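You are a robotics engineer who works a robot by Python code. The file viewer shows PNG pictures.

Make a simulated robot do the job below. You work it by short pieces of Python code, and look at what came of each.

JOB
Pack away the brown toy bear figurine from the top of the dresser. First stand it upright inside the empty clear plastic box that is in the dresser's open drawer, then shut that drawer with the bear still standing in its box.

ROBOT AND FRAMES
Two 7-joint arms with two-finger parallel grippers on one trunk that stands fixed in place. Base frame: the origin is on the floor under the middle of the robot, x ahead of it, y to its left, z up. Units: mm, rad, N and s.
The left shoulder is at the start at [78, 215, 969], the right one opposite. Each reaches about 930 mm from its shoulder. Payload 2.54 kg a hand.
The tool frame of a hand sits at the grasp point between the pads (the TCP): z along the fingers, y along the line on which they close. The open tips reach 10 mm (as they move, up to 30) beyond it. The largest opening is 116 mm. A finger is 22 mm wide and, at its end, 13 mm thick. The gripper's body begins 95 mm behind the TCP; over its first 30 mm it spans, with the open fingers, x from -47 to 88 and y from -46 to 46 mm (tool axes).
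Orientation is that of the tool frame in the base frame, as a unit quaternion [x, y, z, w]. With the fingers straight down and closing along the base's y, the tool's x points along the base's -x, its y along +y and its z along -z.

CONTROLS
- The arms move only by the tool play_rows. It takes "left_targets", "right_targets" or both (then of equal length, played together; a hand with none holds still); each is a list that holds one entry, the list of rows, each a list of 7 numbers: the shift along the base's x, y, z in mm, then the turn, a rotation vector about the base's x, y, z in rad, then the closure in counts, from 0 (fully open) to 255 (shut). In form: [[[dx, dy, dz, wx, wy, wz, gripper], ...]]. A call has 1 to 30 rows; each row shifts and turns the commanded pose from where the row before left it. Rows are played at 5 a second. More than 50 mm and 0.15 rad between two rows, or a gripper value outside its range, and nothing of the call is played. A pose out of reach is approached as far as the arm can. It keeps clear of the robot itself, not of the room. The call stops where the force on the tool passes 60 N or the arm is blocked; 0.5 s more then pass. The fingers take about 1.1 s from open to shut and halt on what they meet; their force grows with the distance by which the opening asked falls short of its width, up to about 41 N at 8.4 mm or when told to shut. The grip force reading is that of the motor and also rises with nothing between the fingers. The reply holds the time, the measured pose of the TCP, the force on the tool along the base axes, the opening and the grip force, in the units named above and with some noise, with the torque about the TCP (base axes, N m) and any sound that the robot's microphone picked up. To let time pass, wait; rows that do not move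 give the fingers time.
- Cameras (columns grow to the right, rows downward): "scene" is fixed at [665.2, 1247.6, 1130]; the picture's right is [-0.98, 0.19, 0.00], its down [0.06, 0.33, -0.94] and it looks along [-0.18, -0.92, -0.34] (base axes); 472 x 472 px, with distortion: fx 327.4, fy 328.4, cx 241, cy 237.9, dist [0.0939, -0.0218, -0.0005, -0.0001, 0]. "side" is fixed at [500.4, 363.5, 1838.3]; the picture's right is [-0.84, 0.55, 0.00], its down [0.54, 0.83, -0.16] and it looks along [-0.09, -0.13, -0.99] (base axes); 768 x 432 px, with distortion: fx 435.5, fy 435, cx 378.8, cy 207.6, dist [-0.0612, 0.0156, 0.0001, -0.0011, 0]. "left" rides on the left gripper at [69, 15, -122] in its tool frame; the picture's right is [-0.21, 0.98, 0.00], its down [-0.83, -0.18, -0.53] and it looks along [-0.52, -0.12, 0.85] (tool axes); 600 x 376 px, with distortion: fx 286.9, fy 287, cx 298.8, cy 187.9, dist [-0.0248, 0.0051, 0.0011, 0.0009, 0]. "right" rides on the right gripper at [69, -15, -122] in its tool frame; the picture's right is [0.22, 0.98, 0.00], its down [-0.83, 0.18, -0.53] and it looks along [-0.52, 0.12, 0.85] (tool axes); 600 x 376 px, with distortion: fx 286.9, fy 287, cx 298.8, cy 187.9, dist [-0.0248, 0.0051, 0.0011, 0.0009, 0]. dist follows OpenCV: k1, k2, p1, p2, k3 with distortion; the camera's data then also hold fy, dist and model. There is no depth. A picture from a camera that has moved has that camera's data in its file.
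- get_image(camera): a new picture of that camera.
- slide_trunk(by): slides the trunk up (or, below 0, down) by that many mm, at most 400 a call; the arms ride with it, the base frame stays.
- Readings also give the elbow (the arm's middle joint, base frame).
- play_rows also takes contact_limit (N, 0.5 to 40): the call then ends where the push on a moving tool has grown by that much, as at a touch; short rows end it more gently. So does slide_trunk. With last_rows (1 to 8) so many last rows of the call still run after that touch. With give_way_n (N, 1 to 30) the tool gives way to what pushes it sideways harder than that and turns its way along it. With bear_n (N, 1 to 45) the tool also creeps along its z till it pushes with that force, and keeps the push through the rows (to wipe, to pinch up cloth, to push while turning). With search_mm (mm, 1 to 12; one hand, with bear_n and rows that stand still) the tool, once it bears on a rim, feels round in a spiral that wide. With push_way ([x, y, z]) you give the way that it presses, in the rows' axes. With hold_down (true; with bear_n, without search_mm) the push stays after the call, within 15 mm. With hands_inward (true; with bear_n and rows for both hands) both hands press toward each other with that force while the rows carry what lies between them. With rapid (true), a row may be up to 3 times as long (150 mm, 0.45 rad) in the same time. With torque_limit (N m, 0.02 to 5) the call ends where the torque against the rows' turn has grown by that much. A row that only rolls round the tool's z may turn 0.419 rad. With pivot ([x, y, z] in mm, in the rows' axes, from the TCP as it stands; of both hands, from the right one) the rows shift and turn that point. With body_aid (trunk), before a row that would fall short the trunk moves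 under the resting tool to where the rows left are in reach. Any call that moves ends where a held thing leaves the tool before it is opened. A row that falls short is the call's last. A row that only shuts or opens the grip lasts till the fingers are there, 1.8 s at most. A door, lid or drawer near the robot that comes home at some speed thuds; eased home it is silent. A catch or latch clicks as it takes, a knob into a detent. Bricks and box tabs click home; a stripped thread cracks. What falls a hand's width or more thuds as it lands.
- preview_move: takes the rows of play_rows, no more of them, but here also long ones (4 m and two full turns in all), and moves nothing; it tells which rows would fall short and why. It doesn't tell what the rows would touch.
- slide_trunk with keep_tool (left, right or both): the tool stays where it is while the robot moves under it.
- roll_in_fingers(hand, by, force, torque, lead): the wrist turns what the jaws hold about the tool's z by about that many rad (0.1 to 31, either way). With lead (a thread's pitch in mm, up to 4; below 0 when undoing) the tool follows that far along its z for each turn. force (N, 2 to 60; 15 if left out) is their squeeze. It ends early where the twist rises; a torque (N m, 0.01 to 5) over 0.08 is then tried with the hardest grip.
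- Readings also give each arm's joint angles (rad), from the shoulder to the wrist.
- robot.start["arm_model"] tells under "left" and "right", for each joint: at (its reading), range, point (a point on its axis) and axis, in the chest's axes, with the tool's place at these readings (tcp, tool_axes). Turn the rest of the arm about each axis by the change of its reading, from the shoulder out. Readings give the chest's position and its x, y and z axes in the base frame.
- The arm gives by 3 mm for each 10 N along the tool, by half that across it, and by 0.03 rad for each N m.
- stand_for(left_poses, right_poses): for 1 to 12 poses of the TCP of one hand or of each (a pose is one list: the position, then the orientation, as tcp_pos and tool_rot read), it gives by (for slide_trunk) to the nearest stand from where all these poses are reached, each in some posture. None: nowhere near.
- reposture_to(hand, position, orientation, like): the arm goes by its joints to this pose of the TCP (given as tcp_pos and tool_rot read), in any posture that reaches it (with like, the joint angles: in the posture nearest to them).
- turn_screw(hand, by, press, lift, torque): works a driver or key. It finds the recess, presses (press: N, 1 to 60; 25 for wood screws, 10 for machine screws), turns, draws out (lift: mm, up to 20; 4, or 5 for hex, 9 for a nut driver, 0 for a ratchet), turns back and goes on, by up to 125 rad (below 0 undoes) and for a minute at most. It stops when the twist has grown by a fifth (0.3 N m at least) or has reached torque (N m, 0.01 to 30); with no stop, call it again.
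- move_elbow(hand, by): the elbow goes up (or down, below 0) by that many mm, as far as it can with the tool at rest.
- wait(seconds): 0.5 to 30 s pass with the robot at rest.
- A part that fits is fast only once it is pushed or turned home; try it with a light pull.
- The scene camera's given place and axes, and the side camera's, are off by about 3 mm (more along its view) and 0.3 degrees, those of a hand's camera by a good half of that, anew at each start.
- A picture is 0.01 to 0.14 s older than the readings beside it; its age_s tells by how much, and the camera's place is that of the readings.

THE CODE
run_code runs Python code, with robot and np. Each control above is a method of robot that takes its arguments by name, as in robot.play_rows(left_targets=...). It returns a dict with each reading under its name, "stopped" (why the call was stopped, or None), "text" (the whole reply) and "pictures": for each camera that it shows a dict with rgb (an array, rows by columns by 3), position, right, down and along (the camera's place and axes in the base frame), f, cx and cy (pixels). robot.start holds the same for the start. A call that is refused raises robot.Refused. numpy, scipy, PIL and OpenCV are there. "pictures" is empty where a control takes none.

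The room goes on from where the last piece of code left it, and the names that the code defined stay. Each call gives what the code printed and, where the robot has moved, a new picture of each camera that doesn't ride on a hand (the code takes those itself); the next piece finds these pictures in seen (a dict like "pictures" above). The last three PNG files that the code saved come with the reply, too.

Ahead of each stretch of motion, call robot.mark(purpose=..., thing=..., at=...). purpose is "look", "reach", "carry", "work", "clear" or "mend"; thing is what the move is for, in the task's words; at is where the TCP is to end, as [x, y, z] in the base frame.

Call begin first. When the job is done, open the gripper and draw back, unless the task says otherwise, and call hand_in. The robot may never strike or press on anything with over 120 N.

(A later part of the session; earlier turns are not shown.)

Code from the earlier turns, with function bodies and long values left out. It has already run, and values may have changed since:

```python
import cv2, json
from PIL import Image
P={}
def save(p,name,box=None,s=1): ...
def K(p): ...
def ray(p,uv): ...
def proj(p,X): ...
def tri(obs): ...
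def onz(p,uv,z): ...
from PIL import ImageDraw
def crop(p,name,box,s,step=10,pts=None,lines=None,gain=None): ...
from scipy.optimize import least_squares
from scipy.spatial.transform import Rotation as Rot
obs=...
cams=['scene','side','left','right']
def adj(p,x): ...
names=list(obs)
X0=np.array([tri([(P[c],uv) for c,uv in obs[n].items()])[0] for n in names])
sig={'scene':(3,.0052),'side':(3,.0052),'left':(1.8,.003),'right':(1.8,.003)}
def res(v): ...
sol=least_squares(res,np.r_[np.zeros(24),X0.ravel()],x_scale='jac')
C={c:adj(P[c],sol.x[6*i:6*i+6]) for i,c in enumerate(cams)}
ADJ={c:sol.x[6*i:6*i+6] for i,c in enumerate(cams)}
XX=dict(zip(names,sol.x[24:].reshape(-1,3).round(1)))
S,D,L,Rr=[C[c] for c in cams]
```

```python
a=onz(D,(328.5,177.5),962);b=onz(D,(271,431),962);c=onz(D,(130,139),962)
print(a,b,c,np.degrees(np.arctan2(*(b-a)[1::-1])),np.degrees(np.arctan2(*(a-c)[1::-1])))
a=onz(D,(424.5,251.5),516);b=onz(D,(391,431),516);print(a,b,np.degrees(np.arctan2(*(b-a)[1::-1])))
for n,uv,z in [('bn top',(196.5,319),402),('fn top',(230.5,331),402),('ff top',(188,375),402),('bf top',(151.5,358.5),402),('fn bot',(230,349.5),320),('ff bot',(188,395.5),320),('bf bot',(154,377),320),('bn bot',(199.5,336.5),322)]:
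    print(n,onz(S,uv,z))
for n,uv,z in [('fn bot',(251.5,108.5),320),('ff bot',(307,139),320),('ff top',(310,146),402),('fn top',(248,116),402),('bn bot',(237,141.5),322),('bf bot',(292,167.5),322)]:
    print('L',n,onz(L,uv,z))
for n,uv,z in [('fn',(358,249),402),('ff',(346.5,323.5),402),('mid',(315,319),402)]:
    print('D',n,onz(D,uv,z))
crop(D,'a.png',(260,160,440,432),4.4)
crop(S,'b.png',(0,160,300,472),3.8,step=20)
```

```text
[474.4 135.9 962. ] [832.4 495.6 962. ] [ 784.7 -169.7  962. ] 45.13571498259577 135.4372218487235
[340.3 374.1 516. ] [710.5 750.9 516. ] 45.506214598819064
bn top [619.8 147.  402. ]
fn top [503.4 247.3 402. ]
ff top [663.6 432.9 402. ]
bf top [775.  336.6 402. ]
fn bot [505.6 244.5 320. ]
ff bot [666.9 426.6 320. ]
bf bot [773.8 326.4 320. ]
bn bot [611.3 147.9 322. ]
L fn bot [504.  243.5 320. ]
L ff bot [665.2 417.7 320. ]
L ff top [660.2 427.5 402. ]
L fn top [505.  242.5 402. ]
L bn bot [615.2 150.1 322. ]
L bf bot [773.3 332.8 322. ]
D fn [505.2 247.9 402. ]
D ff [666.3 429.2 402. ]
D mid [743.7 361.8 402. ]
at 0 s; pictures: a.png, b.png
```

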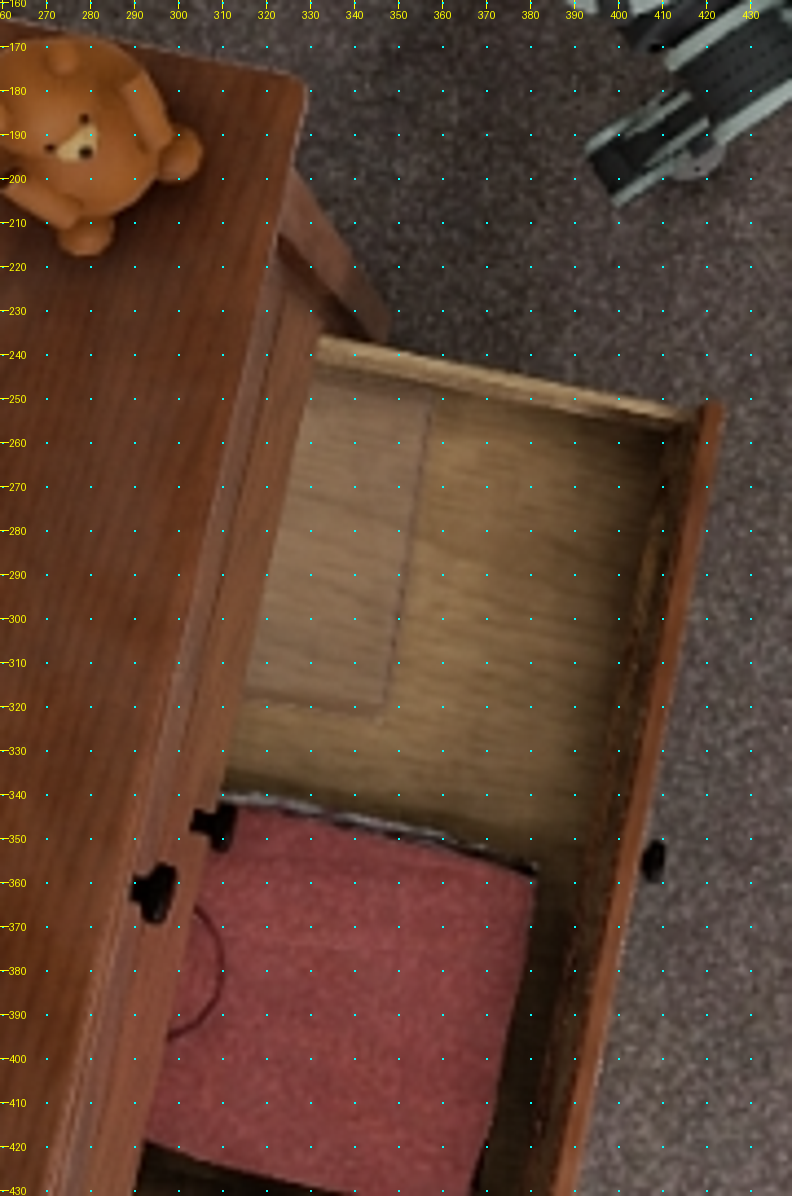

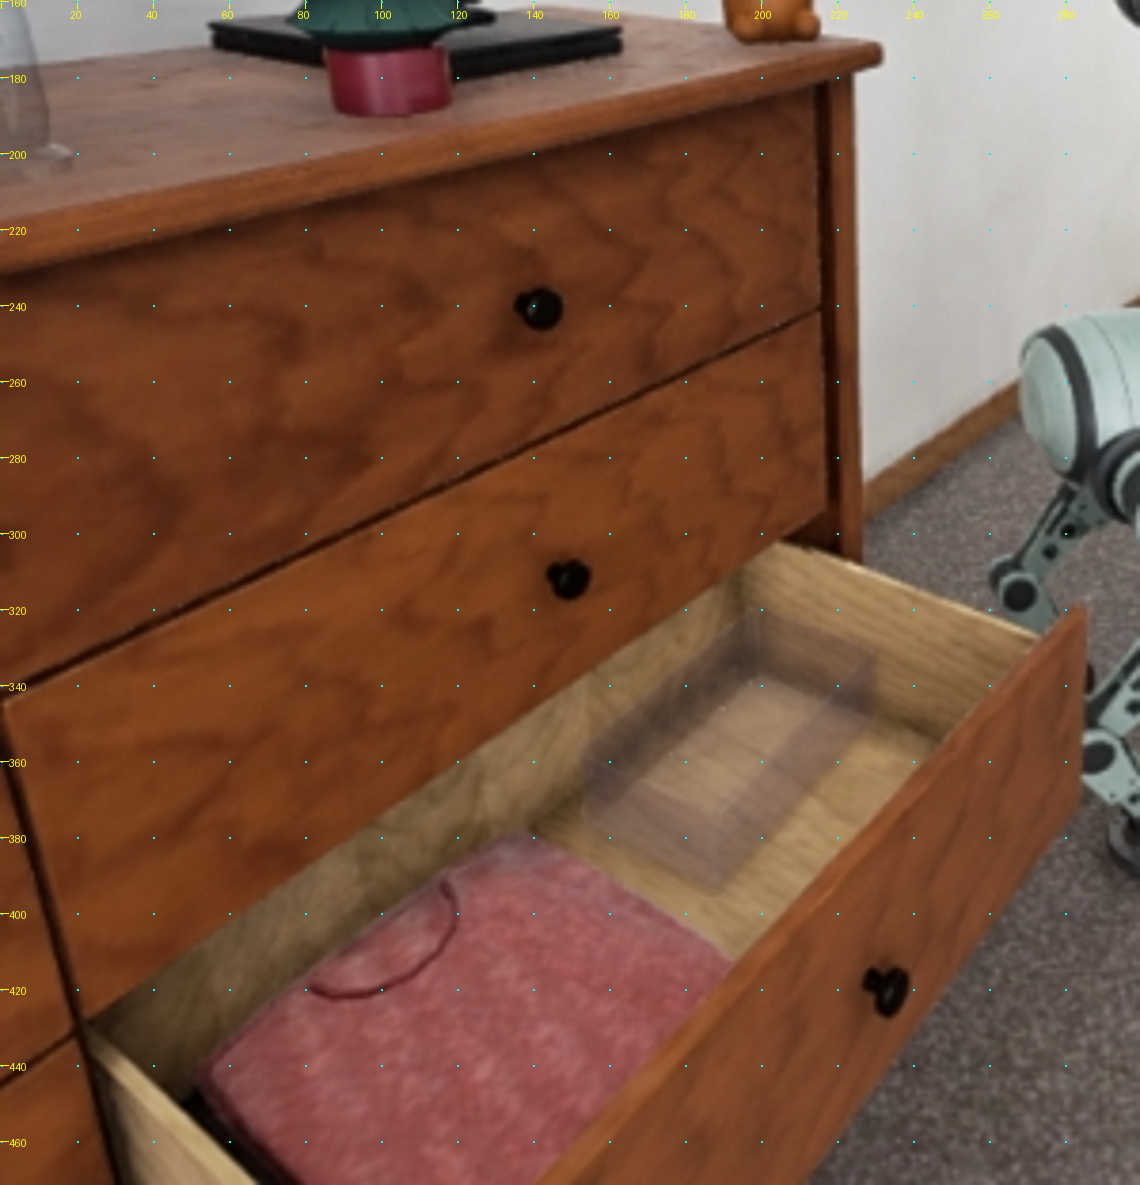

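```python
th=np.radians(45.3);T=np.array([np.cos(th),np.sin(th),0]);N=np.array([-np.sin(th),np.cos(th),0]);Z=np.array([0,0,1.])
def W(t,n,z): return t*T+n*N+z*Z
def TN(p): p=np.array(p);return np.array([p@T,p@N,p[2]]).round(1)
R0=Rot.from_quat([0,1,0,0])
def ori(yaw,tilt):  # yaw: heading of fingers in plan (deg), tilt from vertical
    return Rot.from_euler('z',yaw,degrees=True)*Rot.from_euler('y',-tilt,degrees=True)*R0
print(ori(-44.7,40).as_matrix())
AM=robot.start['arm_model']['left'];chest=np.array(robot.start['chest position'])
def fk(q,AM=AM,ch=None):
    ch=chest if ch is None else ch
    Rm=np.eye(3);tr=np.zeros(3);pts=[]
    for i in range(7):
        p=np.array(AM['point'][i]);a=np.array(AM['axis'][i]);a=a/np.linalg.norm(a)
        pts.append(Rm@p+tr+ch)
        Ri=Rot.from_rotvec(a*(q[i]-AM['at'][i])).as_matrix()
        tr=tr+Rm@(p-Ri@p);Rm=Rm@Ri
    return Rm@np.array(AM['tcp'])+tr+ch,Rm@np.array(AM['tool_axes']).T,np.array(pts)
lo,hi=np.array(AM['range']).T
def ik(p,R,q0,w=0.02):
    def f(q):
        x,M,_=fk(q);return np.r_[(x-p)/100,Rot.from_matrix(M@R.as_matrix().T).as_rotvec()*3,w*(q-q0)]
    s=least_squares(f,np.clip(q0,lo+1e-3,hi-1e-3),bounds=(lo,hi));return s.x,np.linalg.norm(s.fun[:6])
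head=np.array([574,106.4,1057.5]);place=W(680,-232,417)
rng=np.random.default_rng(0)
for yaw,tilt in [(-45,35),(-45,50),(-60,45),(-82,45)]:
    print('---',yaw,tilt)
    for q3 in [-1.5,-0.8,0,0.8,1.5,2.2]:
        best=None
        for q5,q7 in [(0.3,2),(1.5,1),(-1.5,0),(2.5,-1),(-2.5,1)]:
          for q6 in (1.5,-1.5):
            q,e=ik(head,ori(yaw,tilt),np.array([1.8,0.3,q3,1.5,q5,q6,q7]))
            if e<0.01 and q[5]>0 and (best is None or abs(q[2]-q3)<abs(best[2]-q3)): best=q
        if best is not None: print(q3,best.round(2),fk(best)[2][3].round())
```

```text
[[-0.5445  0.7034  0.4569]
 [ 0.5388  0.7108 -0.4521]
 [-0.6428  0.     -0.766 ]]
--- -45 35
-1.5 [ 1.84  0.74 -1.1   1.68 -1.42  1.59 -2.89] [ 335.  437. 1050.]
-0.8 [ 1.68  0.66 -0.86  1.68 -1.55  1.74 -2.88] [ 360.  417. 1014.]
0 [ 1.56  0.56 -0.66  1.68 -1.68  1.89 -2.88] [382. 388. 982.]
0.8 [ 1.49  0.46 -0.52  1.68 -1.79  2.01 -2.9 ] [396. 360. 960.]
--- -45 50
-1.5 [ 1.77  0.91 -1.08  1.88 -1.47  1.29 -2.86] [ 301.  479. 1022.]
-0.8 [ 1.56  0.81 -0.8   1.88 -1.59  1.46 -2.86] [330. 457. 979.]
0 [ 1.41  0.68 -0.57  1.88 -1.72  1.64 -2.87] [357. 424. 941.]
0.8 [ 1.33  0.56 -0.42  1.88 -1.82  1.77 -2.9 ] [375. 392. 916.]
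--- -60 45
-1.5 [ 2.    0.9  -1.4   1.69 -1.1   1.25  3.  ] [ 288.  476. 1069.]
-0.8 [ 2.    0.9  -1.4   1.69 -1.1   1.25  3.  ] [ 288.  476. 1069.]
0 [ 2.    0.9  -1.4   1.69 -1.1   1.25  3.  ] [ 288.  476. 1068.]
--- -82 45
-1.5 [ 2.13  0.82 -1.66  1.46 -0.7   1.32  2.42] [ 293.  457. 1101.]
-0.8 [ 1.78  0.78 -1.14  1.46 -1.    1.51  2.59] [ 331.  447. 1032.]
0 [ 1.38  0.4  -0.31  1.46 -1.55  2.01  2.74] [401. 344. 927.]
0.8 [ 1.38  0.4  -0.31  1.46 -1.55  2.01  2.74] [401. 344. 927.]
1.5 [ 2.59 -0.4   2.42  1.46  1.36  1.82  1.17] [ 263.   89. 1239.]
2.2 [ 2.59 -0.4   2.42  1.46  1.36  1.82  1.17] [ 263.   89. 1239.]
at 0 s; pictures: none, as the robot has not moved
```

```python
p0=np.array(robot.start['left_tcp_pos']);r0=Rot.from_quat(robot.start['left_tool_rot'])
def longrows(wps,p0,r0):
    rows=[]
    for p,r,g in wps:
        rows.append([*map(float,p-p0),*map(float,(r*r0.inv()).as_rotvec()),g]);p0,r0=p,r
    return rows
for yaw,tilt in [(-45,35),(-45,50),(-60,45),(-82,45)]:
    R=ori(yaw,tilt);z=R.as_matrix()[:,2];R2=ori(-42,tilt)
    wps=[(head-100*z,R,0),(head,R,0),(head+40*Z,R,150),(W(560,-100,1090),R2,150),(W(680,-150,600),R2,150),(place,R2,150)]
    r=robot.preview_move(left_targets=[longrows(wps,p0,r0)])
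    print(yaw,tilt,r['text'],[k for k in r])
```

```text
-45 35 left hand would fall short: row 1, 2, 3, 4, 5, 6 (row 1: the arm would meet the robot's body; short by 390.0 mm and 0.942 rad; another posture of the arm reaches the last pose; with body_aid the robot looks for a place from which the rows are in reach) ['stopped', 'text', 'left hand would fall short', 'pictures']
-45 50 left hand would fall short: row 1, 2, 3, 4, 5, 6 (row 1: the arm would meet the robot's body; short by 377.0 mm and 1.117 rad; another posture of the arm reaches the last pose; with body_aid the robot looks for a place from which the rows are in reach) ['stopped', 'text', 'left hand would fall short', 'pictures']
-60 45 left hand would fall short: row 1, 2, 3, 4, 5, 6 (row 1: the arm would meet the robot's body; short by 382.0 mm and 1.239 rad; another posture of the arm reaches the last pose; with body_aid the robot looks for a place from which the rows are in reach) ['stopped', 'text', 'left hand would fall short', 'pictures']
-82 45 left hand would fall short: row 1, 2, 3, 4, 5, 6 (row 1: the arm would meet the robot's body; short by 385.0 mm and 1.536 rad; another posture of the arm reaches the last pose; with body_aid the robot looks for a place from which the rows are in reach) ['stopped', 'text', 'left hand would fall short', 'pictures']
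at 0 s; pictures: scene, side
```

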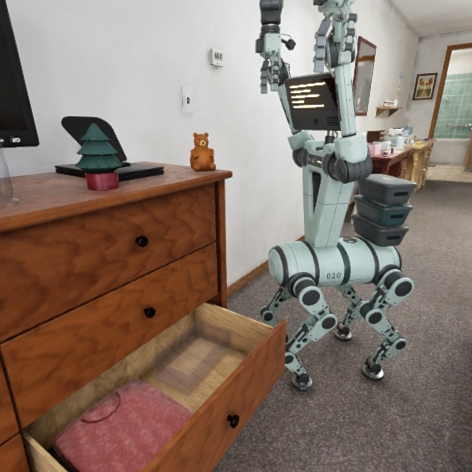

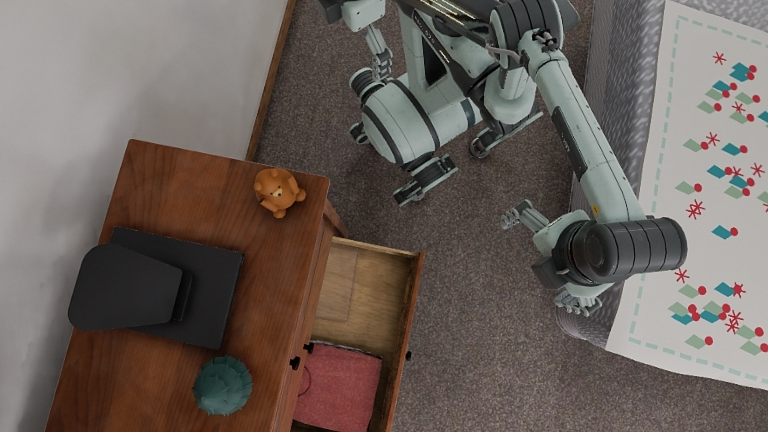

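```python
def toolray(p,uv,tp,tr):
    o,d=ray(p,uv);M=tr.as_matrix();return M.T@(o-tp),M.T@d
for y,pts in [(-58,[(372,347),(402,410),(370,467),(322,400),(318,415),(360,485),(325,545),(270,470),(258,492),(316,570),(268,648),(195,575)]),(58,[(830,252),(832,328),(872,375),(872,290),(886,305),(884,385),(928,443),(935,355),(957,370),(945,470),(1003,540),(1032,440)])]:
    for u,v in pts:
        o,d=toolray(P['left'],(u/2-.25,v/2-.25),p0,r0);print(y,(o+d*(y-o[1])/d[1]).round(1))
print('tree',tri([(S,(93.3,123)),(D,(214,388))]))
q_s=np.array(robot.start['left_joint angles'])
FL=Rot.from_euler('z',np.pi)
for name,fl,seed in [('under',Rot.identity(),[1.8,0.8,-1.1,1.5,-1,1.5,2.5]),('underflip',Rot.identity(),[1.7,.8,-1,1.8,1.65,-1.4,.28]),('top',FL,[1.7,.8,-1,1.8,-1.5,1.4,.28])]:
  for yaw,tilt in [(-82,45),(-82,55)]:
    R=ori(yaw,tilt)*fl;z=R.as_matrix()[:,2];R2=ori(-42,tilt)*fl
    print('---',name,yaw,tilt)
    q=np.array(seed)
    for i,(p,r) in enumerate([(head-130*z,R),(head,R),(W(560,-120,1090),R2),(W(620,-130,850),R2),(W(680,-150,600),R2),(place,R2)]):
        q,e=ik(p,r,q);print(q.round(2),round(e,3),'elbow',fk(q)[2][3].round(),TN(fk(q)[2][3]))
        if i==0:
            path=np.array([fk(q_s+(q-q_s)*s)[0] for s in np.linspace(0,1,7)]);print('   path',path.round().tolist())
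```

```text
-58 [ 11.1 -58.    5.6]
-58 [ -8.9 -58.    5.3]
-58 [ -7.8 -58.  -19.4]
-58 [ 14.1 -58.  -22.5]
-58 [ 12.7 -58.  -26.1]
-58 [ -7.5 -58.  -25.8]
-58 [ -6.3 -58.  -44.3]
-58 [ 14.5 -58.  -45. ]
-58 [ 13.9 -58.  -50. ]
-58 [ -7.1 -58.  -49.6]
-58 [ -5.3 -58.  -66.9]
-58 [ 14.5 -58.  -67.8]
58 [10.1 58.  10.2]
58 [-10.2  58.    8.9]
58 [ -8.5  58.  -16.4]
58 [ 11.2  58.  -14.7]
58 [ 11.   58.  -21.4]
58 [ -7.2  58.  -22.5]
58 [ -7.3  58.  -41.5]
58 [ 10.9  58.  -40.5]
58 [ 12.1  58.  -47.2]
58 [ -8.2  58.  -47.7]
58 [ -7.   58.  -64.3]
58 [ 12.8  58.  -65.2]
tree (array([ 830.9,  368.8, 1109.4]), [10.1, 10.1])
--- under -82 45
[ 1.95  0.79 -1.09  1.18 -0.94  1.8   2.5 ] 0.0 elbow [ 315.  450. 1074.] [ 541.2   92.4 1073.6]
   path [[305.0, 462.0, 1237.0], [144.0, 555.0, 1222.0], [-1.0, 514.0, 1274.0], [-24.0, 378.0, 1372.0], [117.0, 231.0, 1432.0], [358.0, 157.0, 1365.0], [561.0, 197.0, 1149.0]]
[ 1.78  0.78 -1.14  1.46 -1.    1.51  2.59] 0.0 elbow [ 332.  447. 1032.] [ 551.2   78.9 1031.9]
[ 2.75  1.37 -2.    1.83 -1.    1.43  3.  ] 0.003 elbow [ 119.  553. 1047.] [ 476.9  304.2 1047.4]
[ 2.48  1.62 -2.31  1.98 -1.24  1.01  2.72] 0.0 elbow [ 86. 564. 957.] [461.5 335.6 957.3]
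[ 1.54  1.31 -2.13  1.58 -0.67  0.4   1.93] 0.001 elbow [184. 548. 955.] [518.7 254.5 954.8]
[ 0.9   0.84 -1.66  1.   -0.38  0.38  1.5 ] 0.001 elbow [270. 462. 813.] [518.7 132.8 813.3]
--- under -82 55
[ 1.82  0.91 -1.02  1.29 -0.84  1.66  2.46] 0.0 elbow [ 296.  480. 1035.] [ 549.5  127.6 1034.6]
   path [[305.0, 462.0, 1237.0], [151.0, 564.0, 1206.0], [3.0, 535.0, 1251.0], [-27.0, 408.0, 1355.0], [112.0, 264.0, 1426.0], [357.0, 184.0, 1361.0], [559.0, 212.0, 1132.0]]
[ 1.68  0.86 -1.08  1.53 -0.93  1.37  2.54] 0.0 elbow [ 318.  466. 1005.] [ 555.3  101.7 1005.4]
[ 2.27  1.5  -1.49  1.91 -1.04  1.33  3.  ] 0.006 elbow [111. 562. 999.] [477.1 316.2 998.8]
[ 1.99  1.7  -1.9   2.   -1.1   0.81  2.55] 0.0 elbow [ 57. 563. 953.] [440.8 355.5 952.5]
[ 1.1   1.35 -1.69  1.54 -0.31  0.42  1.5 ] 0.001 elbow [162. 551. 923.] [505.5 272.8 923.3]
[ 0.73  0.82 -1.43  0.9  -0.14  0.5   1.14] 0.0 elbow [248. 456. 781.] [498.8 144.2 781.1]
--- underflip -82 45
[ 1.8   0.71 -0.79  1.18  2.02 -1.92 -0.56] 0.0 elbow [ 342.  431. 1046.] [ 547.    60.3 1045.9]
   path [[305.0, 462.0, 1237.0], [286.0, 685.0, 1247.0], [154.0, 802.0, 1393.0], [94.0, 684.0, 1621.0], [256.0, 405.0, 1710.0], [500.0, 198.0, 1498.0], [561.0, 197.0, 1149.0]]
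[ 1.6   0.69 -0.82  1.46  1.96 -1.66 -0.47] 0.0 elbow [357. 425. 990.] [553.2  45.6 990.2]
[ 1.64  1.3  -0.71  1.83  1.95 -1.66 -0.02] 0.0 elbow [181. 548. 991.] [517.2 256.4 990.7]
[ 1.27  1.61 -1.14  1.98  1.95 -0.96 -0.44] 0.0 elbow [ 83. 564. 976.] [459.6 337.8 975.9]
[ 0.84  1.33 -1.28  1.58  2.08 -0.53 -0.96] 0.0 elbow [157. 550. 906.] [500.9 275.1 906.1]
[ 0.66  0.82 -1.17  1.    2.17 -0.49 -1.32] 0.0 elbow [238. 457. 774.] [492.3 151.9 773.5]
--- underflip -82 55
[ 1.64  0.81 -0.68  1.29  2.11 -1.78 -0.58] 0.0 elbow [ 326.  459. 1002.] [ 555.7   91.6 1002.1]
   path [[305.0, 462.0, 1237.0], [297.0, 684.0, 1221.0], [171.0, 819.0, 1338.0], [102.0, 736.0, 1561.0], [253.0, 474.0, 1676.0], [498.0, 249.0, 1488.0], [559.0, 212.0, 1132.0]]
[ 1.48  0.74 -0.74  1.53  2.02 -1.53 -0.51] 0.0 elbow [345. 441. 959.] [555.9  65.1 959.3]
[ 1.49  1.46 -0.65  1.92  2.03 -1.4  -0.1 ] 0.0 elbow [130. 560. 980.] [489.8 301.5 980.4]
[ 1.19  1.7  -1.18  2.    2.15 -0.72 -0.67] 0.0 elbow [ 56. 563. 986.] [439.5 356.6 985.8]
[ 0.64  1.34 -1.13  1.54  2.52 -0.47 -1.42] 0.001 elbow [144. 550. 894.] [492.1 284.5 894.2]
[ 0.56  0.78 -1.05  0.9   2.55 -0.55 -1.76] 0.0 elbow [225. 448. 753.] [476.4 154.8 752.8]
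--- top -82 45
[ 1.8   0.71 -0.78  1.18 -1.12  1.92 -0.56] 0.0 elbow [ 342.  431. 1046.] [ 547.    60.  1045.6]
   path [[305.0, 462.0, 1237.0], [162.0, 547.0, 1220.0], [37.0, 515.0, 1272.0], [23.0, 397.0, 1367.0], [155.0, 262.0, 1421.0], [374.0, 181.0, 1354.0], [561.0, 197.0, 1149.0]]
[ 1.6   0.69 -0.82  1.46 -1.18  1.66 -0.47] 0.0 elbow [357. 425. 990.] [553.1  45.2 989.8]
[ 1.63  1.3  -0.7   1.83 -1.2   1.66 -0.02] 0.0 elbow [182. 548. 990.] [517.3 256.3 990.5]
[ 1.27  1.61 -1.13  1.98 -1.2   0.96 -0.45] 0.0 elbow [ 83. 564. 976.] [459.5 337.8 976. ]
[ 0.84  1.33 -1.27  1.58 -1.06  0.54 -0.96] 0.0 elbow [157. 550. 906.] [500.9 275.1 905.9]
[ 0.66  0.82 -1.17  1.   -0.97  0.49 -1.33] 0.0 elbow [238. 457. 773.] [492.2 151.9 773.3]
--- top -82 55
[ 1.64  0.81 -0.68  1.29 -1.04  1.79 -0.58] 0.0 elbow [ 326.  459. 1002.] [ 555.7   91.2 1001.8]
   path [[305.0, 462.0, 1237.0], [172.0, 556.0, 1204.0], [46.0, 536.0, 1248.0], [26.0, 430.0, 1346.0], [154.0, 299.0, 1410.0], [373.0, 212.0, 1346.0], [559.0, 212.0, 1132.0]]
[ 1.48  0.74 -0.74  1.53 -1.13  1.53 -0.51] 0.0 elbow [345. 441. 959.] [555.9  64.8 958.9]
[ 1.49  1.46 -0.64  1.92 -1.11  1.4  -0.1 ] 0.0 elbow [130. 560. 980.] [489.9 301.5 980.3]
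[ 1.19  1.7  -1.18  2.   -0.99  0.72 -0.67] 0.0 elbow [ 56. 563. 986.] [439.5 356.6 985.9]
[ 0.64  1.34 -1.13  1.54 -0.62  0.47 -1.42] 0.001 elbow [144. 550. 894.] [492.1 284.5 894. ]
[ 0.56  0.78 -1.05  0.9  -0.6   0.55 -1.77] 0.0 elbow [225. 447. 753.] [476.3 154.7 752.6]
at 0 s; pictures: none, as the robot has not moved
```

```python
import itertools,time
t0=time.time()
for fname,fl in [('under',Rot.identity()),('top',FL)]:
  for via,vy,vt in [((480,450,1150),-20,70),((520,430,1200),-20,45),((450,480,1050),-20,60),((550,400,1200),-40,80),((450,520,1200),0,45)]:
    for half in ([0] if fname=='under' else [1,-1]):
        R=ori(-82,45)*fl;z=R.as_matrix()[:,2];R2=ori(-42,45)*fl
        Rv=ori(vy,vt)*Rot.from_euler('z',half*np.pi/2)
        wps=[(np.array(via,float),Rv,0),(head-100*z,R,0),(head,R,0),(head+40*Z,R,150),(W(560,-100,1090),R2,150),(W(680,-150,600),R2,150),(place,R2,150)]
        r=robot.preview_move(left_targets=[longrows(wps,p0,r0)])
        print(fname,half,via,vy,vt,r['text'][:230],round(time.time()-t0))
```

```text
under 0 (480, 450, 1150) -20 70 left hand would fall short: row 1, 2, 3, 4, 5, 6, 7 (row 1: the arm would meet the robot's body; short by 162.0 mm and 1.047 rad; another posture of the arm reaches the last pose; with body_aid the robot looks for a place from whi 4
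under 0 (520, 430, 1200) -20 45 left hand would fall short: row 5 (row 5: the arm would meet the robot's body; short by 149.0 mm and 0.419 rad; another posture of the arm reaches the last pose; with body_aid the robot looks for a place from which the rows are in 5
under 0 (450, 480, 1050) -20 60 left hand would fall short: row 1, 2, 3, 4, 5, 6, 7 (row 1: the arm would meet the robot's body; short by 206.0 mm and 0.96 rad; another posture of the arm reaches the last pose; with body_aid the robot looks for a place from whic 9
under 0 (550, 400, 1200) -40 80 left hand would fall short: row 5, 6 (row 5: the arm would meet the robot's body; short by 137.0 mm and 0.384 rad; another posture of the arm reaches the last pose; with body_aid the robot looks for a place from which the rows are 10
under 0 (450, 520, 1200) 0 45 left hand would fall short: row 5 (row 5: the arm would meet the robot's body; short by 149.0 mm and 0.419 rad; another posture of the arm reaches the last pose; with body_aid the robot looks for a place from which the rows are in 11
top 1 (480, 450, 1150) -20 70 left hand would fall short: row 1, 2, 3, 4, 5, 6, 7 (row 1: the arm would meet the robot's body; short by 191.0 mm and 2.112 rad; another posture of the arm reaches the last pose; with body_aid the robot looks for a place from whi 16
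top -1 (480, 450, 1150) -20 70 left hand would fall short: row 2, 3, 4, 5, 6, 7 (row 2: joint 7 at its end (1 is at the shoulder); short by 257.0 mm and 1.187 rad; another posture of the arm reaches the last pose; with body_aid the robot looks for a place from  17
top 1 (520, 430, 1200) -20 45 left hand would fall short: row 1, 2, 3, 4, 5, 6, 7 (row 1: the arm would meet the robot's body; short by 204.0 mm and 1.868 rad; another posture of the arm reaches the last pose; with body_aid the robot looks for a place from whi 21
top -1 (520, 430, 1200) -20 45 left hand would fall short: row 1, 2, 3, 4, 5, 6, 7 (row 1: joint 6, 7 at its end (1 is at the shoulder); short by 47.0 mm and 0.297 rad; another posture of the arm reaches the last pose; with body_aid the robot looks for a place  22
top 1 (450, 480, 1050) -20 60 left hand would fall short: row 1, 2, 3, 4, 5, 6, 7 (row 1: the arm would meet the robot's body; short by 229.0 mm and 2.042 rad; another posture of the arm reaches the last pose; with body_aid the robot looks for a place from whi 27
top -1 (450, 480, 1050) -20 60 left hand would fall short: row 2, 3, 4, 5, 6, 7 (row 2: joint 7 at its end (1 is at the shoulder); short by 263.0 mm and 0.942 rad; another posture of the arm reaches the last pose; with body_aid the robot looks for a place from  28
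top 1 (550, 400, 1200) -40 80 left hand would fall short: row 1, 2, 3, 4, 5, 6, 7 (row 1: the arm would meet the robot's body; short by 250.0 mm and 2.426 rad; another posture of the arm reaches the last pose; with body_aid the robot looks for a place from whi 32
top -1 (550, 400, 1200) -40 80 left hand would fall short: row 1, 2, 3, 4, 5, 6, 7 (row 1: joint 1, 6 at its end (1 is at the shoulder); short by 232.0 mm and 1.466 rad; another posture of the arm reaches the last pose; with body_aid the robot looks for a place 33
top 1 (450, 520, 1200) 0 45 left hand would fall short: row 1, 2, 3, 4, 5, 6, 7 (row 1: the arm would meet the robot's body; short by 140.0 mm and 1.518 rad; another posture of the arm reaches the last pose; with body_aid the robot looks for a place from whi 37
top -1 (450, 520, 1200) 0 45 left hand would fall short: row 1, 2, 3, 4, 5, 6, 7 (row 1: joint 6, 7 at its end (1 is at the shoulder); short by 35.0 mm and 0.367 rad; another posture of the arm reaches the last pose; with body_aid the robot looks for a place  38
at 0 s; pictures: scene, side
```

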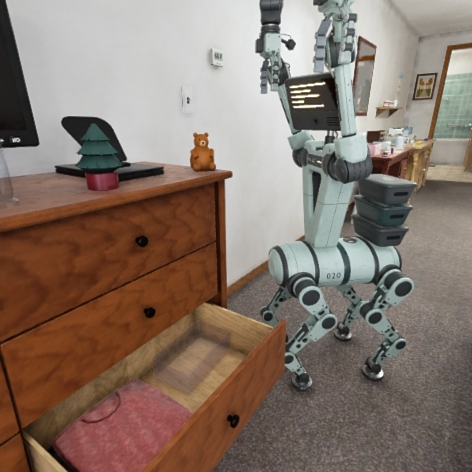

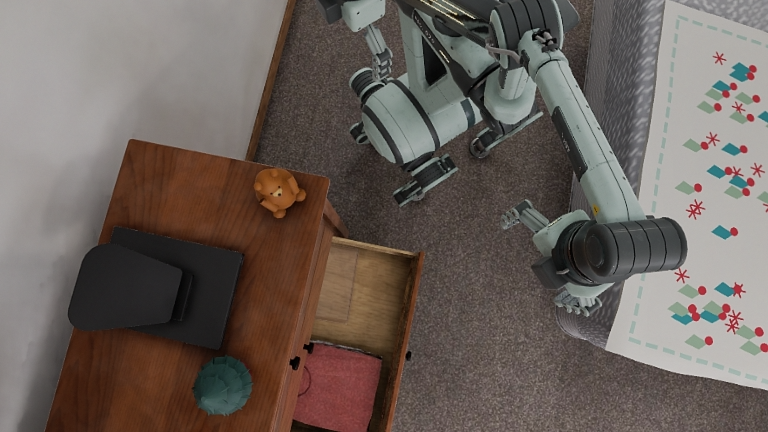

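```python
def dev(q):
    path=np.array([fk(q_s+(q-q_s)*s)[0] for s in np.linspace(0,1,11)]);a,b=path[0],path[-1]
    s=np.clip((path-a)@(b-a)/((b-a)@(b-a)),0,1)
    return np.linalg.norm(path-a-np.outer(s,b-a),axis=1).max(),np.linalg.norm(np.diff(path,axis=0),axis=1).sum()
out=[]
for p in [(556,232,1185),(550,290,1200),(560,330,1150),(600,330,1180),(520,330,1100),(540,280,1130)]:
  for yaw,tilt in [(-82,45),(-82,60),(-82,75),(-100,60),(-60,60)]:
    for q3 in (-1.3,-0.6,0.2):
        q,e=ik(np.array(p,float),ori(yaw,tilt)*FL,np.array([1.7,.7,q3,1.0,-1.1,1.7,-.5]),w=0.03)
        if e<0.01:
            d,l=dev(q);out.append((round(d),round(l+np.linalg.norm(head-p)),p,yaw,tilt,q.round(2).tolist()))
for o in sorted(out)[:25]: print(o)
print([o for o in out if o[2]==(556,232,1185) and o[3]==-82 and o[4]==45])
```

```text
(195, 1066, (520, 330, 1100), -82, 75, [1.15, 0.75, 0.13, 1.33, -1.11, 1.98, -0.58])
(204, 1093, (540, 280, 1130), -82, 75, [1.25, 0.69, 0.02, 1.34, -1.15, 1.9, -0.53])
(206, 1143, (560, 330, 1150), -82, 75, [1.42, 0.71, -0.03, 1.07, -1.19, 2.01, -0.65])
(220, 1144, (556, 232, 1185), -82, 75, [1.43, 0.61, -0.09, 1.27, -1.21, 1.85, -0.47])
(220, 1154, (550, 290, 1200), -82, 75, [1.52, 0.66, -0.07, 1.11, -1.2, 1.96, -0.53])
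(230, 1165, (540, 280, 1130), -82, 60, [1.45, 0.76, -0.23, 1.26, -1.18, 2.01, -0.56])
(236, 1197, (520, 330, 1100), -82, 60, [1.36, 0.91, -0.25, 1.28, -1.07, 2.01, -0.66])
(236, 1257, (600, 330, 1180), -82, 75, [1.65, 0.68, -0.24, 0.75, -1.24, 2.01, -0.8])
(239, 1198, (520, 330, 1100), -60, 60, [1.18, 0.92, 0.01, 1.58, -1.32, 1.88, -0.34])
(248, 1187, (556, 232, 1185), -82, 60, [1.63, 0.62, -0.28, 1.15, -1.27, 2.01, -0.5])
(248, 1266, (560, 330, 1150), -60, 60, [1.45, 0.83, -0.17, 1.34, -1.41, 1.92, -0.4])
(249, 1218, (540, 280, 1130), -60, 60, [1.33, 0.83, -0.13, 1.57, -1.37, 1.84, -0.25])
(255, 1288, (560, 330, 1150), -82, 75, [1.48, 0.9, -0.41, 1.07, -0.9, 1.84, -0.76])
(257, 1261, (520, 330, 1100), -82, 75, [1.18, 1.04, -0.28, 1.33, -0.79, 1.74, -0.76])
(262, 1339, (600, 330, 1180), -60, 60, [1.63, 0.74, -0.26, 1.1, -1.51, 1.93, -0.5])
(263, 1271, (540, 280, 1130), -82, 75, [1.31, 0.95, -0.36, 1.34, -0.85, 1.67, -0.67])
(265, 1267, (550, 290, 1200), -60, 60, [1.6, 0.76, -0.23, 1.33, -1.43, 1.93, -0.28])
(266, 1337, (600, 330, 1180), -82, 75, [1.7, 0.77, -0.51, 0.75, -1.01, 1.92, -0.85])
(268, 1251, (556, 232, 1185), -60, 60, [1.54, 0.7, -0.25, 1.47, -1.45, 1.84, -0.18])
(269, 1299, (520, 330, 1100), -82, 60, [1.44, 1.03, -0.49, 1.28, -0.93, 1.9, -0.73])
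(273, 1297, (550, 290, 1200), -82, 75, [1.59, 0.85, -0.44, 1.11, -0.91, 1.79, -0.63])
(273, 1322, (560, 330, 1150), -82, 60, [1.69, 0.85, -0.58, 0.97, -1.06, 2.01, -0.78])
(273, 1323, (560, 330, 1150), -82, 60, [1.69, 0.85, -0.58, 0.97, -1.06, 2.01, -0.78])
(276, 1291, (540, 280, 1130), -82, 60, [1.54, 0.91, -0.53, 1.26, -0.98, 1.86, -0.65])
(278, 1297, (556, 232, 1185), -82, 75, [1.5, 0.82, -0.44, 1.27, -0.93, 1.65, -0.57])
[(361, 1440, (556, 232, 1185), -82, 45, [2.03, 0.76, -1.08, 1.02, -0.95, 1.92, -0.68]), (326, 1355, (556, 232, 1185), -82, 45, [1.92, 0.7, -0.83, 1.02, -1.11, 2.01, -0.63]), (326, 1354, (556, 232, 1185), -82, 45, [1.92, 0.7, -0.83, 1.02, -1.11, 2.01, -0.63])]
at 0 s; pictures: none, as the robot has not moved
```

```python
t0=time.time()
for via,vy,vt in [((480,400,1225),-30,25),((450,380,1230),-45,15),((520,330,1200),-60,35)]:
  for tilt in (42,):
    R=ori(-82,tilt);z=R.as_matrix()[:,2];R2=ori(-45,tilt)
    wps=[(np.array(via,float),ori(vy,vt),0),(head-110*z,R,0),(head,R,0),(head+30*Z,R,150),(W(620,-170,1080),R,150),(W(660,-160,850),ori(-75,tilt),150),(W(685,-180,600),ori(-50,tilt),150),(place,R2,150),
      (W(700,-60,600),R2,150),(W(740,70,570),ori(-45,50),255),(W(740,70,450),ori(-45,50),255),(W(740,-250,450),ori(-45,50),255)]
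    r=robot.preview_move(left_targets=[longrows(wps,p0,r0)])
    print(via,vy,vt,tilt,r['text'][:330],round(time.time()-t0))
```

```text
(480, 400, 1225) -30 25 42 left hand would fall short: row 3 (row 3: the arm would meet the other arm; short by 9.0 mm and 0.0 rad; another posture of the arm reaches the last pose; with body_aid the robot looks for a place from which the rows are in reach) 1
(450, 380, 1230) -45 15 42 left hand would fall short: row 3 (row 3: the arm would meet the other arm; short by 9.0 mm and 0.0 rad; another posture of the arm reaches the last pose; with body_aid the robot looks for a place from which the rows are in reach) 1
(520, 330, 1200) -60 35 42 left hand would fall short: row 3 (row 3: the arm would meet the other arm; short by 9.0 mm and 0.0 rad; another posture of the arm reaches the last pose; with body_aid the robot looks for a place from which the rows are in reach) 2
at 0 s; pictures: scene, side
```

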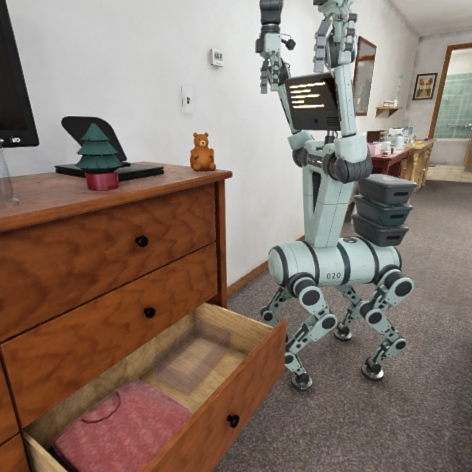

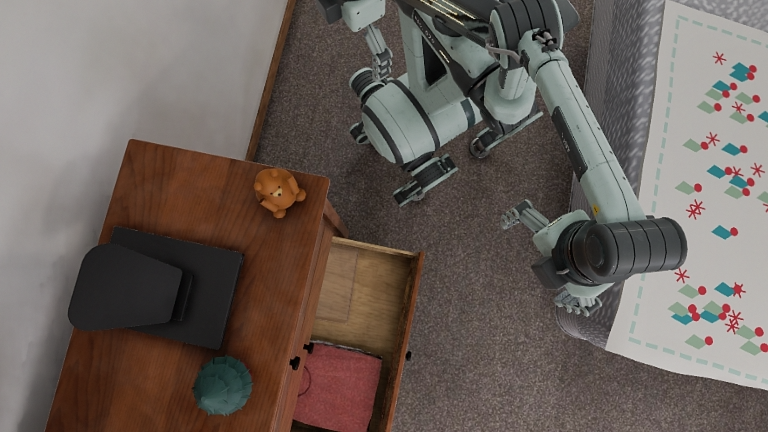

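```python
t0=time.time()
for yaw,tilt,dy in [(-82,45,0),(-88,45,0),(-82,48,0),(-82,43,-70)]:
    R=ori(yaw,tilt);z=R.as_matrix()[:,2];R2=ori(-45,tilt)
    wps=[(np.array((470,370,1220.)),ori(-45,22),0),(head-110*z,R,0),(head,R,0),(head+30*Z,R,150),(W(620,-170,1080),R,150),(W(660,-160,850),ori(-75,tilt),150),(W(685,-180,600),ori(-50,tilt),150),(place,R2,150),
      (W(700,-60,600),R2,150),(W(740,70,570),ori(-45,50),255),(W(740,70,450),ori(-45,50),255),(W(740,-250,450),ori(-45,50),255)]
    rows=longrows(wps,p0,r0);rr=[[0,0,0,0,0,0,0] for _ in rows];rr[0][1]=dy
    r=robot.preview_move(left_targets=[rows],right_targets=[rr]) if dy else robot.preview_move(left_targets=[rows])
    print(yaw,tilt,dy,r['text'][:330],round(time.time()-t0))
q=q_s.copy();pp,rp=p0,r0
for p,r,g in wps:
    for s in np.linspace(0,1,6)[1:]:
        q,e=ik(pp+(p-pp)*s,Rot.from_rotvec((r*rp.inv()).as_rotvec()*s)*rp,q)
    pp,rp=p,r;print(q.round(2),round(e,3),'elbow',fk(q)[2][3].round(),TN(fk(q)[2][3]))
```

```text
-82 45 0 every row is in reach 1
-88 45 0 left hand would fall short: row 3, 4 (row 3: the arm would meet the other arm; short by 28.0 mm and 0.0 rad; another posture of the arm reaches the last pose; with body_aid the robot looks for a place from which the rows are in reach) 1
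-82 48 0 every row is in reach 2
-82 43 -70 every row is in reach 2
[ 2.9  -0.01  2.32  1.07  0.6   1.87  1.74] 0.0 elbow [ 173.  223. 1306.] [ 280.7   33.7 1305.9]
[ 2.71 -0.11  2.57  1.22  1.04  1.83  1.33] 0.0 elbow [ 239.  186. 1279.] [ 300.   -39.3 1278.8]
[ 2.66 -0.33  2.57  1.45  1.22  1.71  1.22] 0.0 elbow [ 249.  112. 1257.] [ 254.5  -98.2 1257.3]
[ 2.67 -0.31  2.56  1.38  1.21  1.75  1.28] 0.0 elbow [ 245.  117. 1261.] [ 255.6  -91.5 1261.5]
[2.57 0.08 2.37 1.16 0.98 1.92 1.07] 0.0 elbow [ 278.  256. 1254.] [ 377.4  -17.1 1253.6]
[2.3  0.17 2.43 1.42 1.08 1.53 0.75] 0.0 elbow [ 343.  285. 1187.] [ 443.7  -43.3 1187. ]
[1.82 0.19 2.57 1.45 1.67 1.16 0.61] 0.0 elbow [ 413.  292. 1038.] [ 497.8  -87.8 1037.8]
[1.29 0.11 2.57 0.96 2.04 1.06 0.72] 0.0 elbow [407. 264. 858.] [ 473.9 -103.   857.7]
[1.69 0.24 2.3  1.5  1.83 1.45 0.53] 0.0 elbow [413. 313. 996.] [512.8 -73.7 996.4]
[1.47 0.63 2.35 1.1  1.79 1.63 0.53] 0.0 elbow [349. 432. 928.] [552.6  55.3 927.7]
[1.02 0.68 2.57 0.65 1.97 1.52 0.64] 0.0 elbow [295. 444. 817.] [522.7 102.3 816.9]
[1.21 0.25 2.57 0.62 2.   1.11 0.91] 0.0 elbow [387. 310. 834.] [492.7 -56.6 833.9]
at 0 s; pictures: scene, side
```

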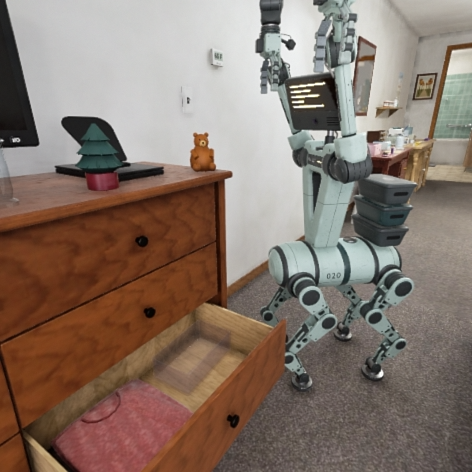

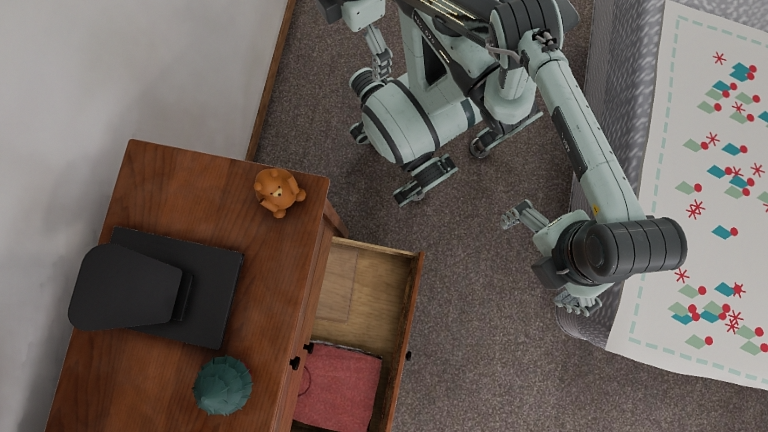

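```python
from scipy.interpolate import PchipInterpolator, CubicSpline
cur=np.r_[p0,0.,0.,0.]   # x y z yaw tilt grip (commanded)
curR=r0
def plan(wps,vmax=40,wmax=0.12,ramp=3,start=None,startR=None):
    A=np.array([cur if start is None else start]+[np.r_[w[0],w[1:]] for w in wps],float)
    def cost(A):
        Rs=[ori(a[3],a[4]) for a in A]
        return np.array([max(np.linalg.norm(A[i+1,:3]-A[i,:3])/vmax,(Rs[i+1]*Rs[i].inv()).magnitude()/wmax,1e-6) for i in range(len(A)-1)])
    u=np.r_[0,np.cumsum(cost(A))];sp=PchipInterpolator(u,A)
    uu=np.linspace(0,u[-1],200);s=np.r_[0,np.cumsum(cost(sp(uu)))]
    n=1
    while True:
        v=np.minimum(1,np.minimum(np.arange(1,n+1),np.arange(n,0,-1))/(ramp+1.))
        if v.sum()>=s[-1]: break
        n+=1
    B=sp(np.interp(np.cumsum(v)/v.sum()*s[-1],s,uu))
    rows=longrows([(b[:3],ori(b[3],b[4]),int(round(b[5]))) for b in B],A[0,:3],curR if startR is None else startR)
    return rows,B
def go(rows,B,**kw):
    global cur,curR,last
    last=robot.play_rows(left_targets=[rows],**kw)
    cur=B[-1].copy();curR=ori(cur[3],cur[4])
    show(last);return last
def show(r):
    print('stopped',r['stopped'],'t',r['time'],'tcp',r['left_tcp_pos'],TN(r['left_tcp_pos']),'roterr',(Rot.from_quat(r['left_tool_rot'])*curR.inv()).as_rotvec().round(3),'F',r['left_wrist_force'],'M',r['left_ft_torque'],'open',r['left_opening'],r['left_finger_force'],'q',r['left_joint angles'],'elbow',r['left_elbow'],TN(r['left_elbow']),'chest',r['chest position'],'right',r['right_tcp_pos'],r['right_wrist_force'])
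    print([l for l in r['text'].split('\n') if not l.startswith(('left_','right_','chest','time','trunk'))])
def pic(c): return adj(robot.get_image(camera=c)['pictures'][c],ADJ[c] if c in('scene','side','right') else np.zeros(6))
GY,GT=-79,45;zt=ori(GY,GT).as_matrix()[:,2]
rows,B=plan([((470,350,1220),-45,22,30),(head-95*zt,GY,GT,70)])
pv=robot.preview_move(left_targets=[rows+[[*map(float,95*zt),0,0,0,70]]]);print(len(rows),pv['text'])
if 'every row' in pv['text']:
    robot.mark(purpose='reach',thing='brown toy bear figurine',at=head.tolist())
    go(rows,B)
    L1=pic('left');R1=pic('right');S1=pic('scene')
    pts=[head,XX['earA'],XX['earB'],XX['nose'],XX['footA'],XX['footB'],last['left_tcp_pos']]
    crop(L1,'a.png',(100,40,500,376),3,step=20,pts=pts)
    crop(R1,'b.png',(200,100,600,376),3,step=20,pts=pts)
    crop(S1,'c.png',(130,0,350,200),5,step=20,pts=pts)
```

```text
17 left hand would fall short: row 18 (row 18: the arm would meet the other arm; short by 3.0 mm and 0.0 rad; another posture of the arm reaches the last pose; with body_aid the robot looks for a place from which the rows are in reach)
at 0 s; pictures: scene, side
```

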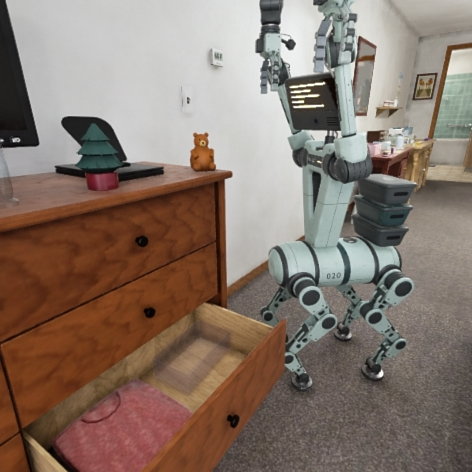

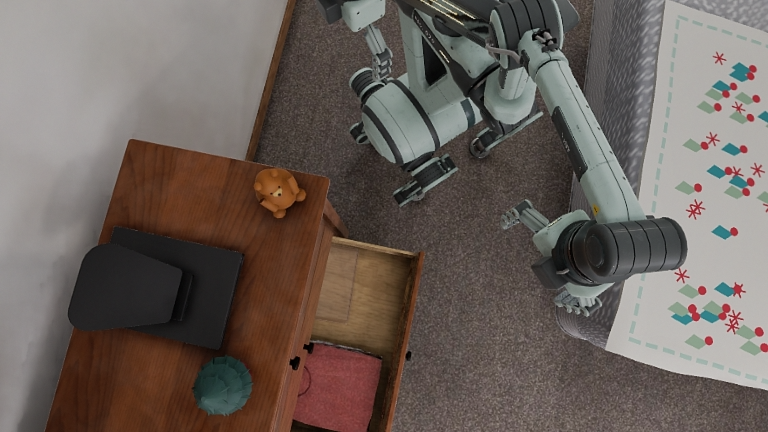

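```python
rr=[[0,0,0,0,0,0,0] for _ in rows]
for i,d in enumerate([4,8,11,12,12,11,8,4]): rr[i+2][1]=-d
pv=robot.preview_move(left_targets=[rows+[[*map(float,100*zt),0,0,0,70]]],right_targets=[rr+[[0]*7]]);print(len(rows),pv['text'])
if 'every row' in pv['text']:
    robot.mark(purpose='reach',thing='brown toy bear figurine',at=head.tolist())
    go(rows,B,right_targets=[rr])
    L1=pic('left');R1=pic('right');S1=pic('scene')
    pts=[head,XX['earA'],XX['earB'],XX['nose'],XX['footA'],XX['footB'],last['left_tcp_pos']]
    crop(L1,'a.png',(100,40,500,376),3,step=20,pts=pts)
    crop(R1,'b.png',(200,100,600,376),3,step=20,pts=pts)
    crop(S1,'c.png',(130,0,350,200),5,step=20,pts=pts)
```

```text
17 every row is in reach
stopped None t 3.9 tcp [561.4, 173.6, 1122.7] [ 518.3 -276.9 1122.7] roterr [0.001 0.    0.001] F [1.1, -0.4, -1.2] M [-0.01, 0.02, 0.01] open 84.6 0.0 q [2.697, -0.202, 2.466, 1.333, 1.168, 1.834, 1.285] elbow [240.7, 158.0, 1274.7] [ 281.6  -60.  1274.7] chest [47.9, -1.1, 968.5] right [330.2, -27.1, 1215.6] [1.0, 0.7, -0.2]
["left joints allow a turn about the tool's z of: [4.189, -1.745]", "right joints allow a turn about the tool's z of: [5.061, -0.873]"]
at 4 s; pictures: scene, side, a.png, b.png, c.png
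```

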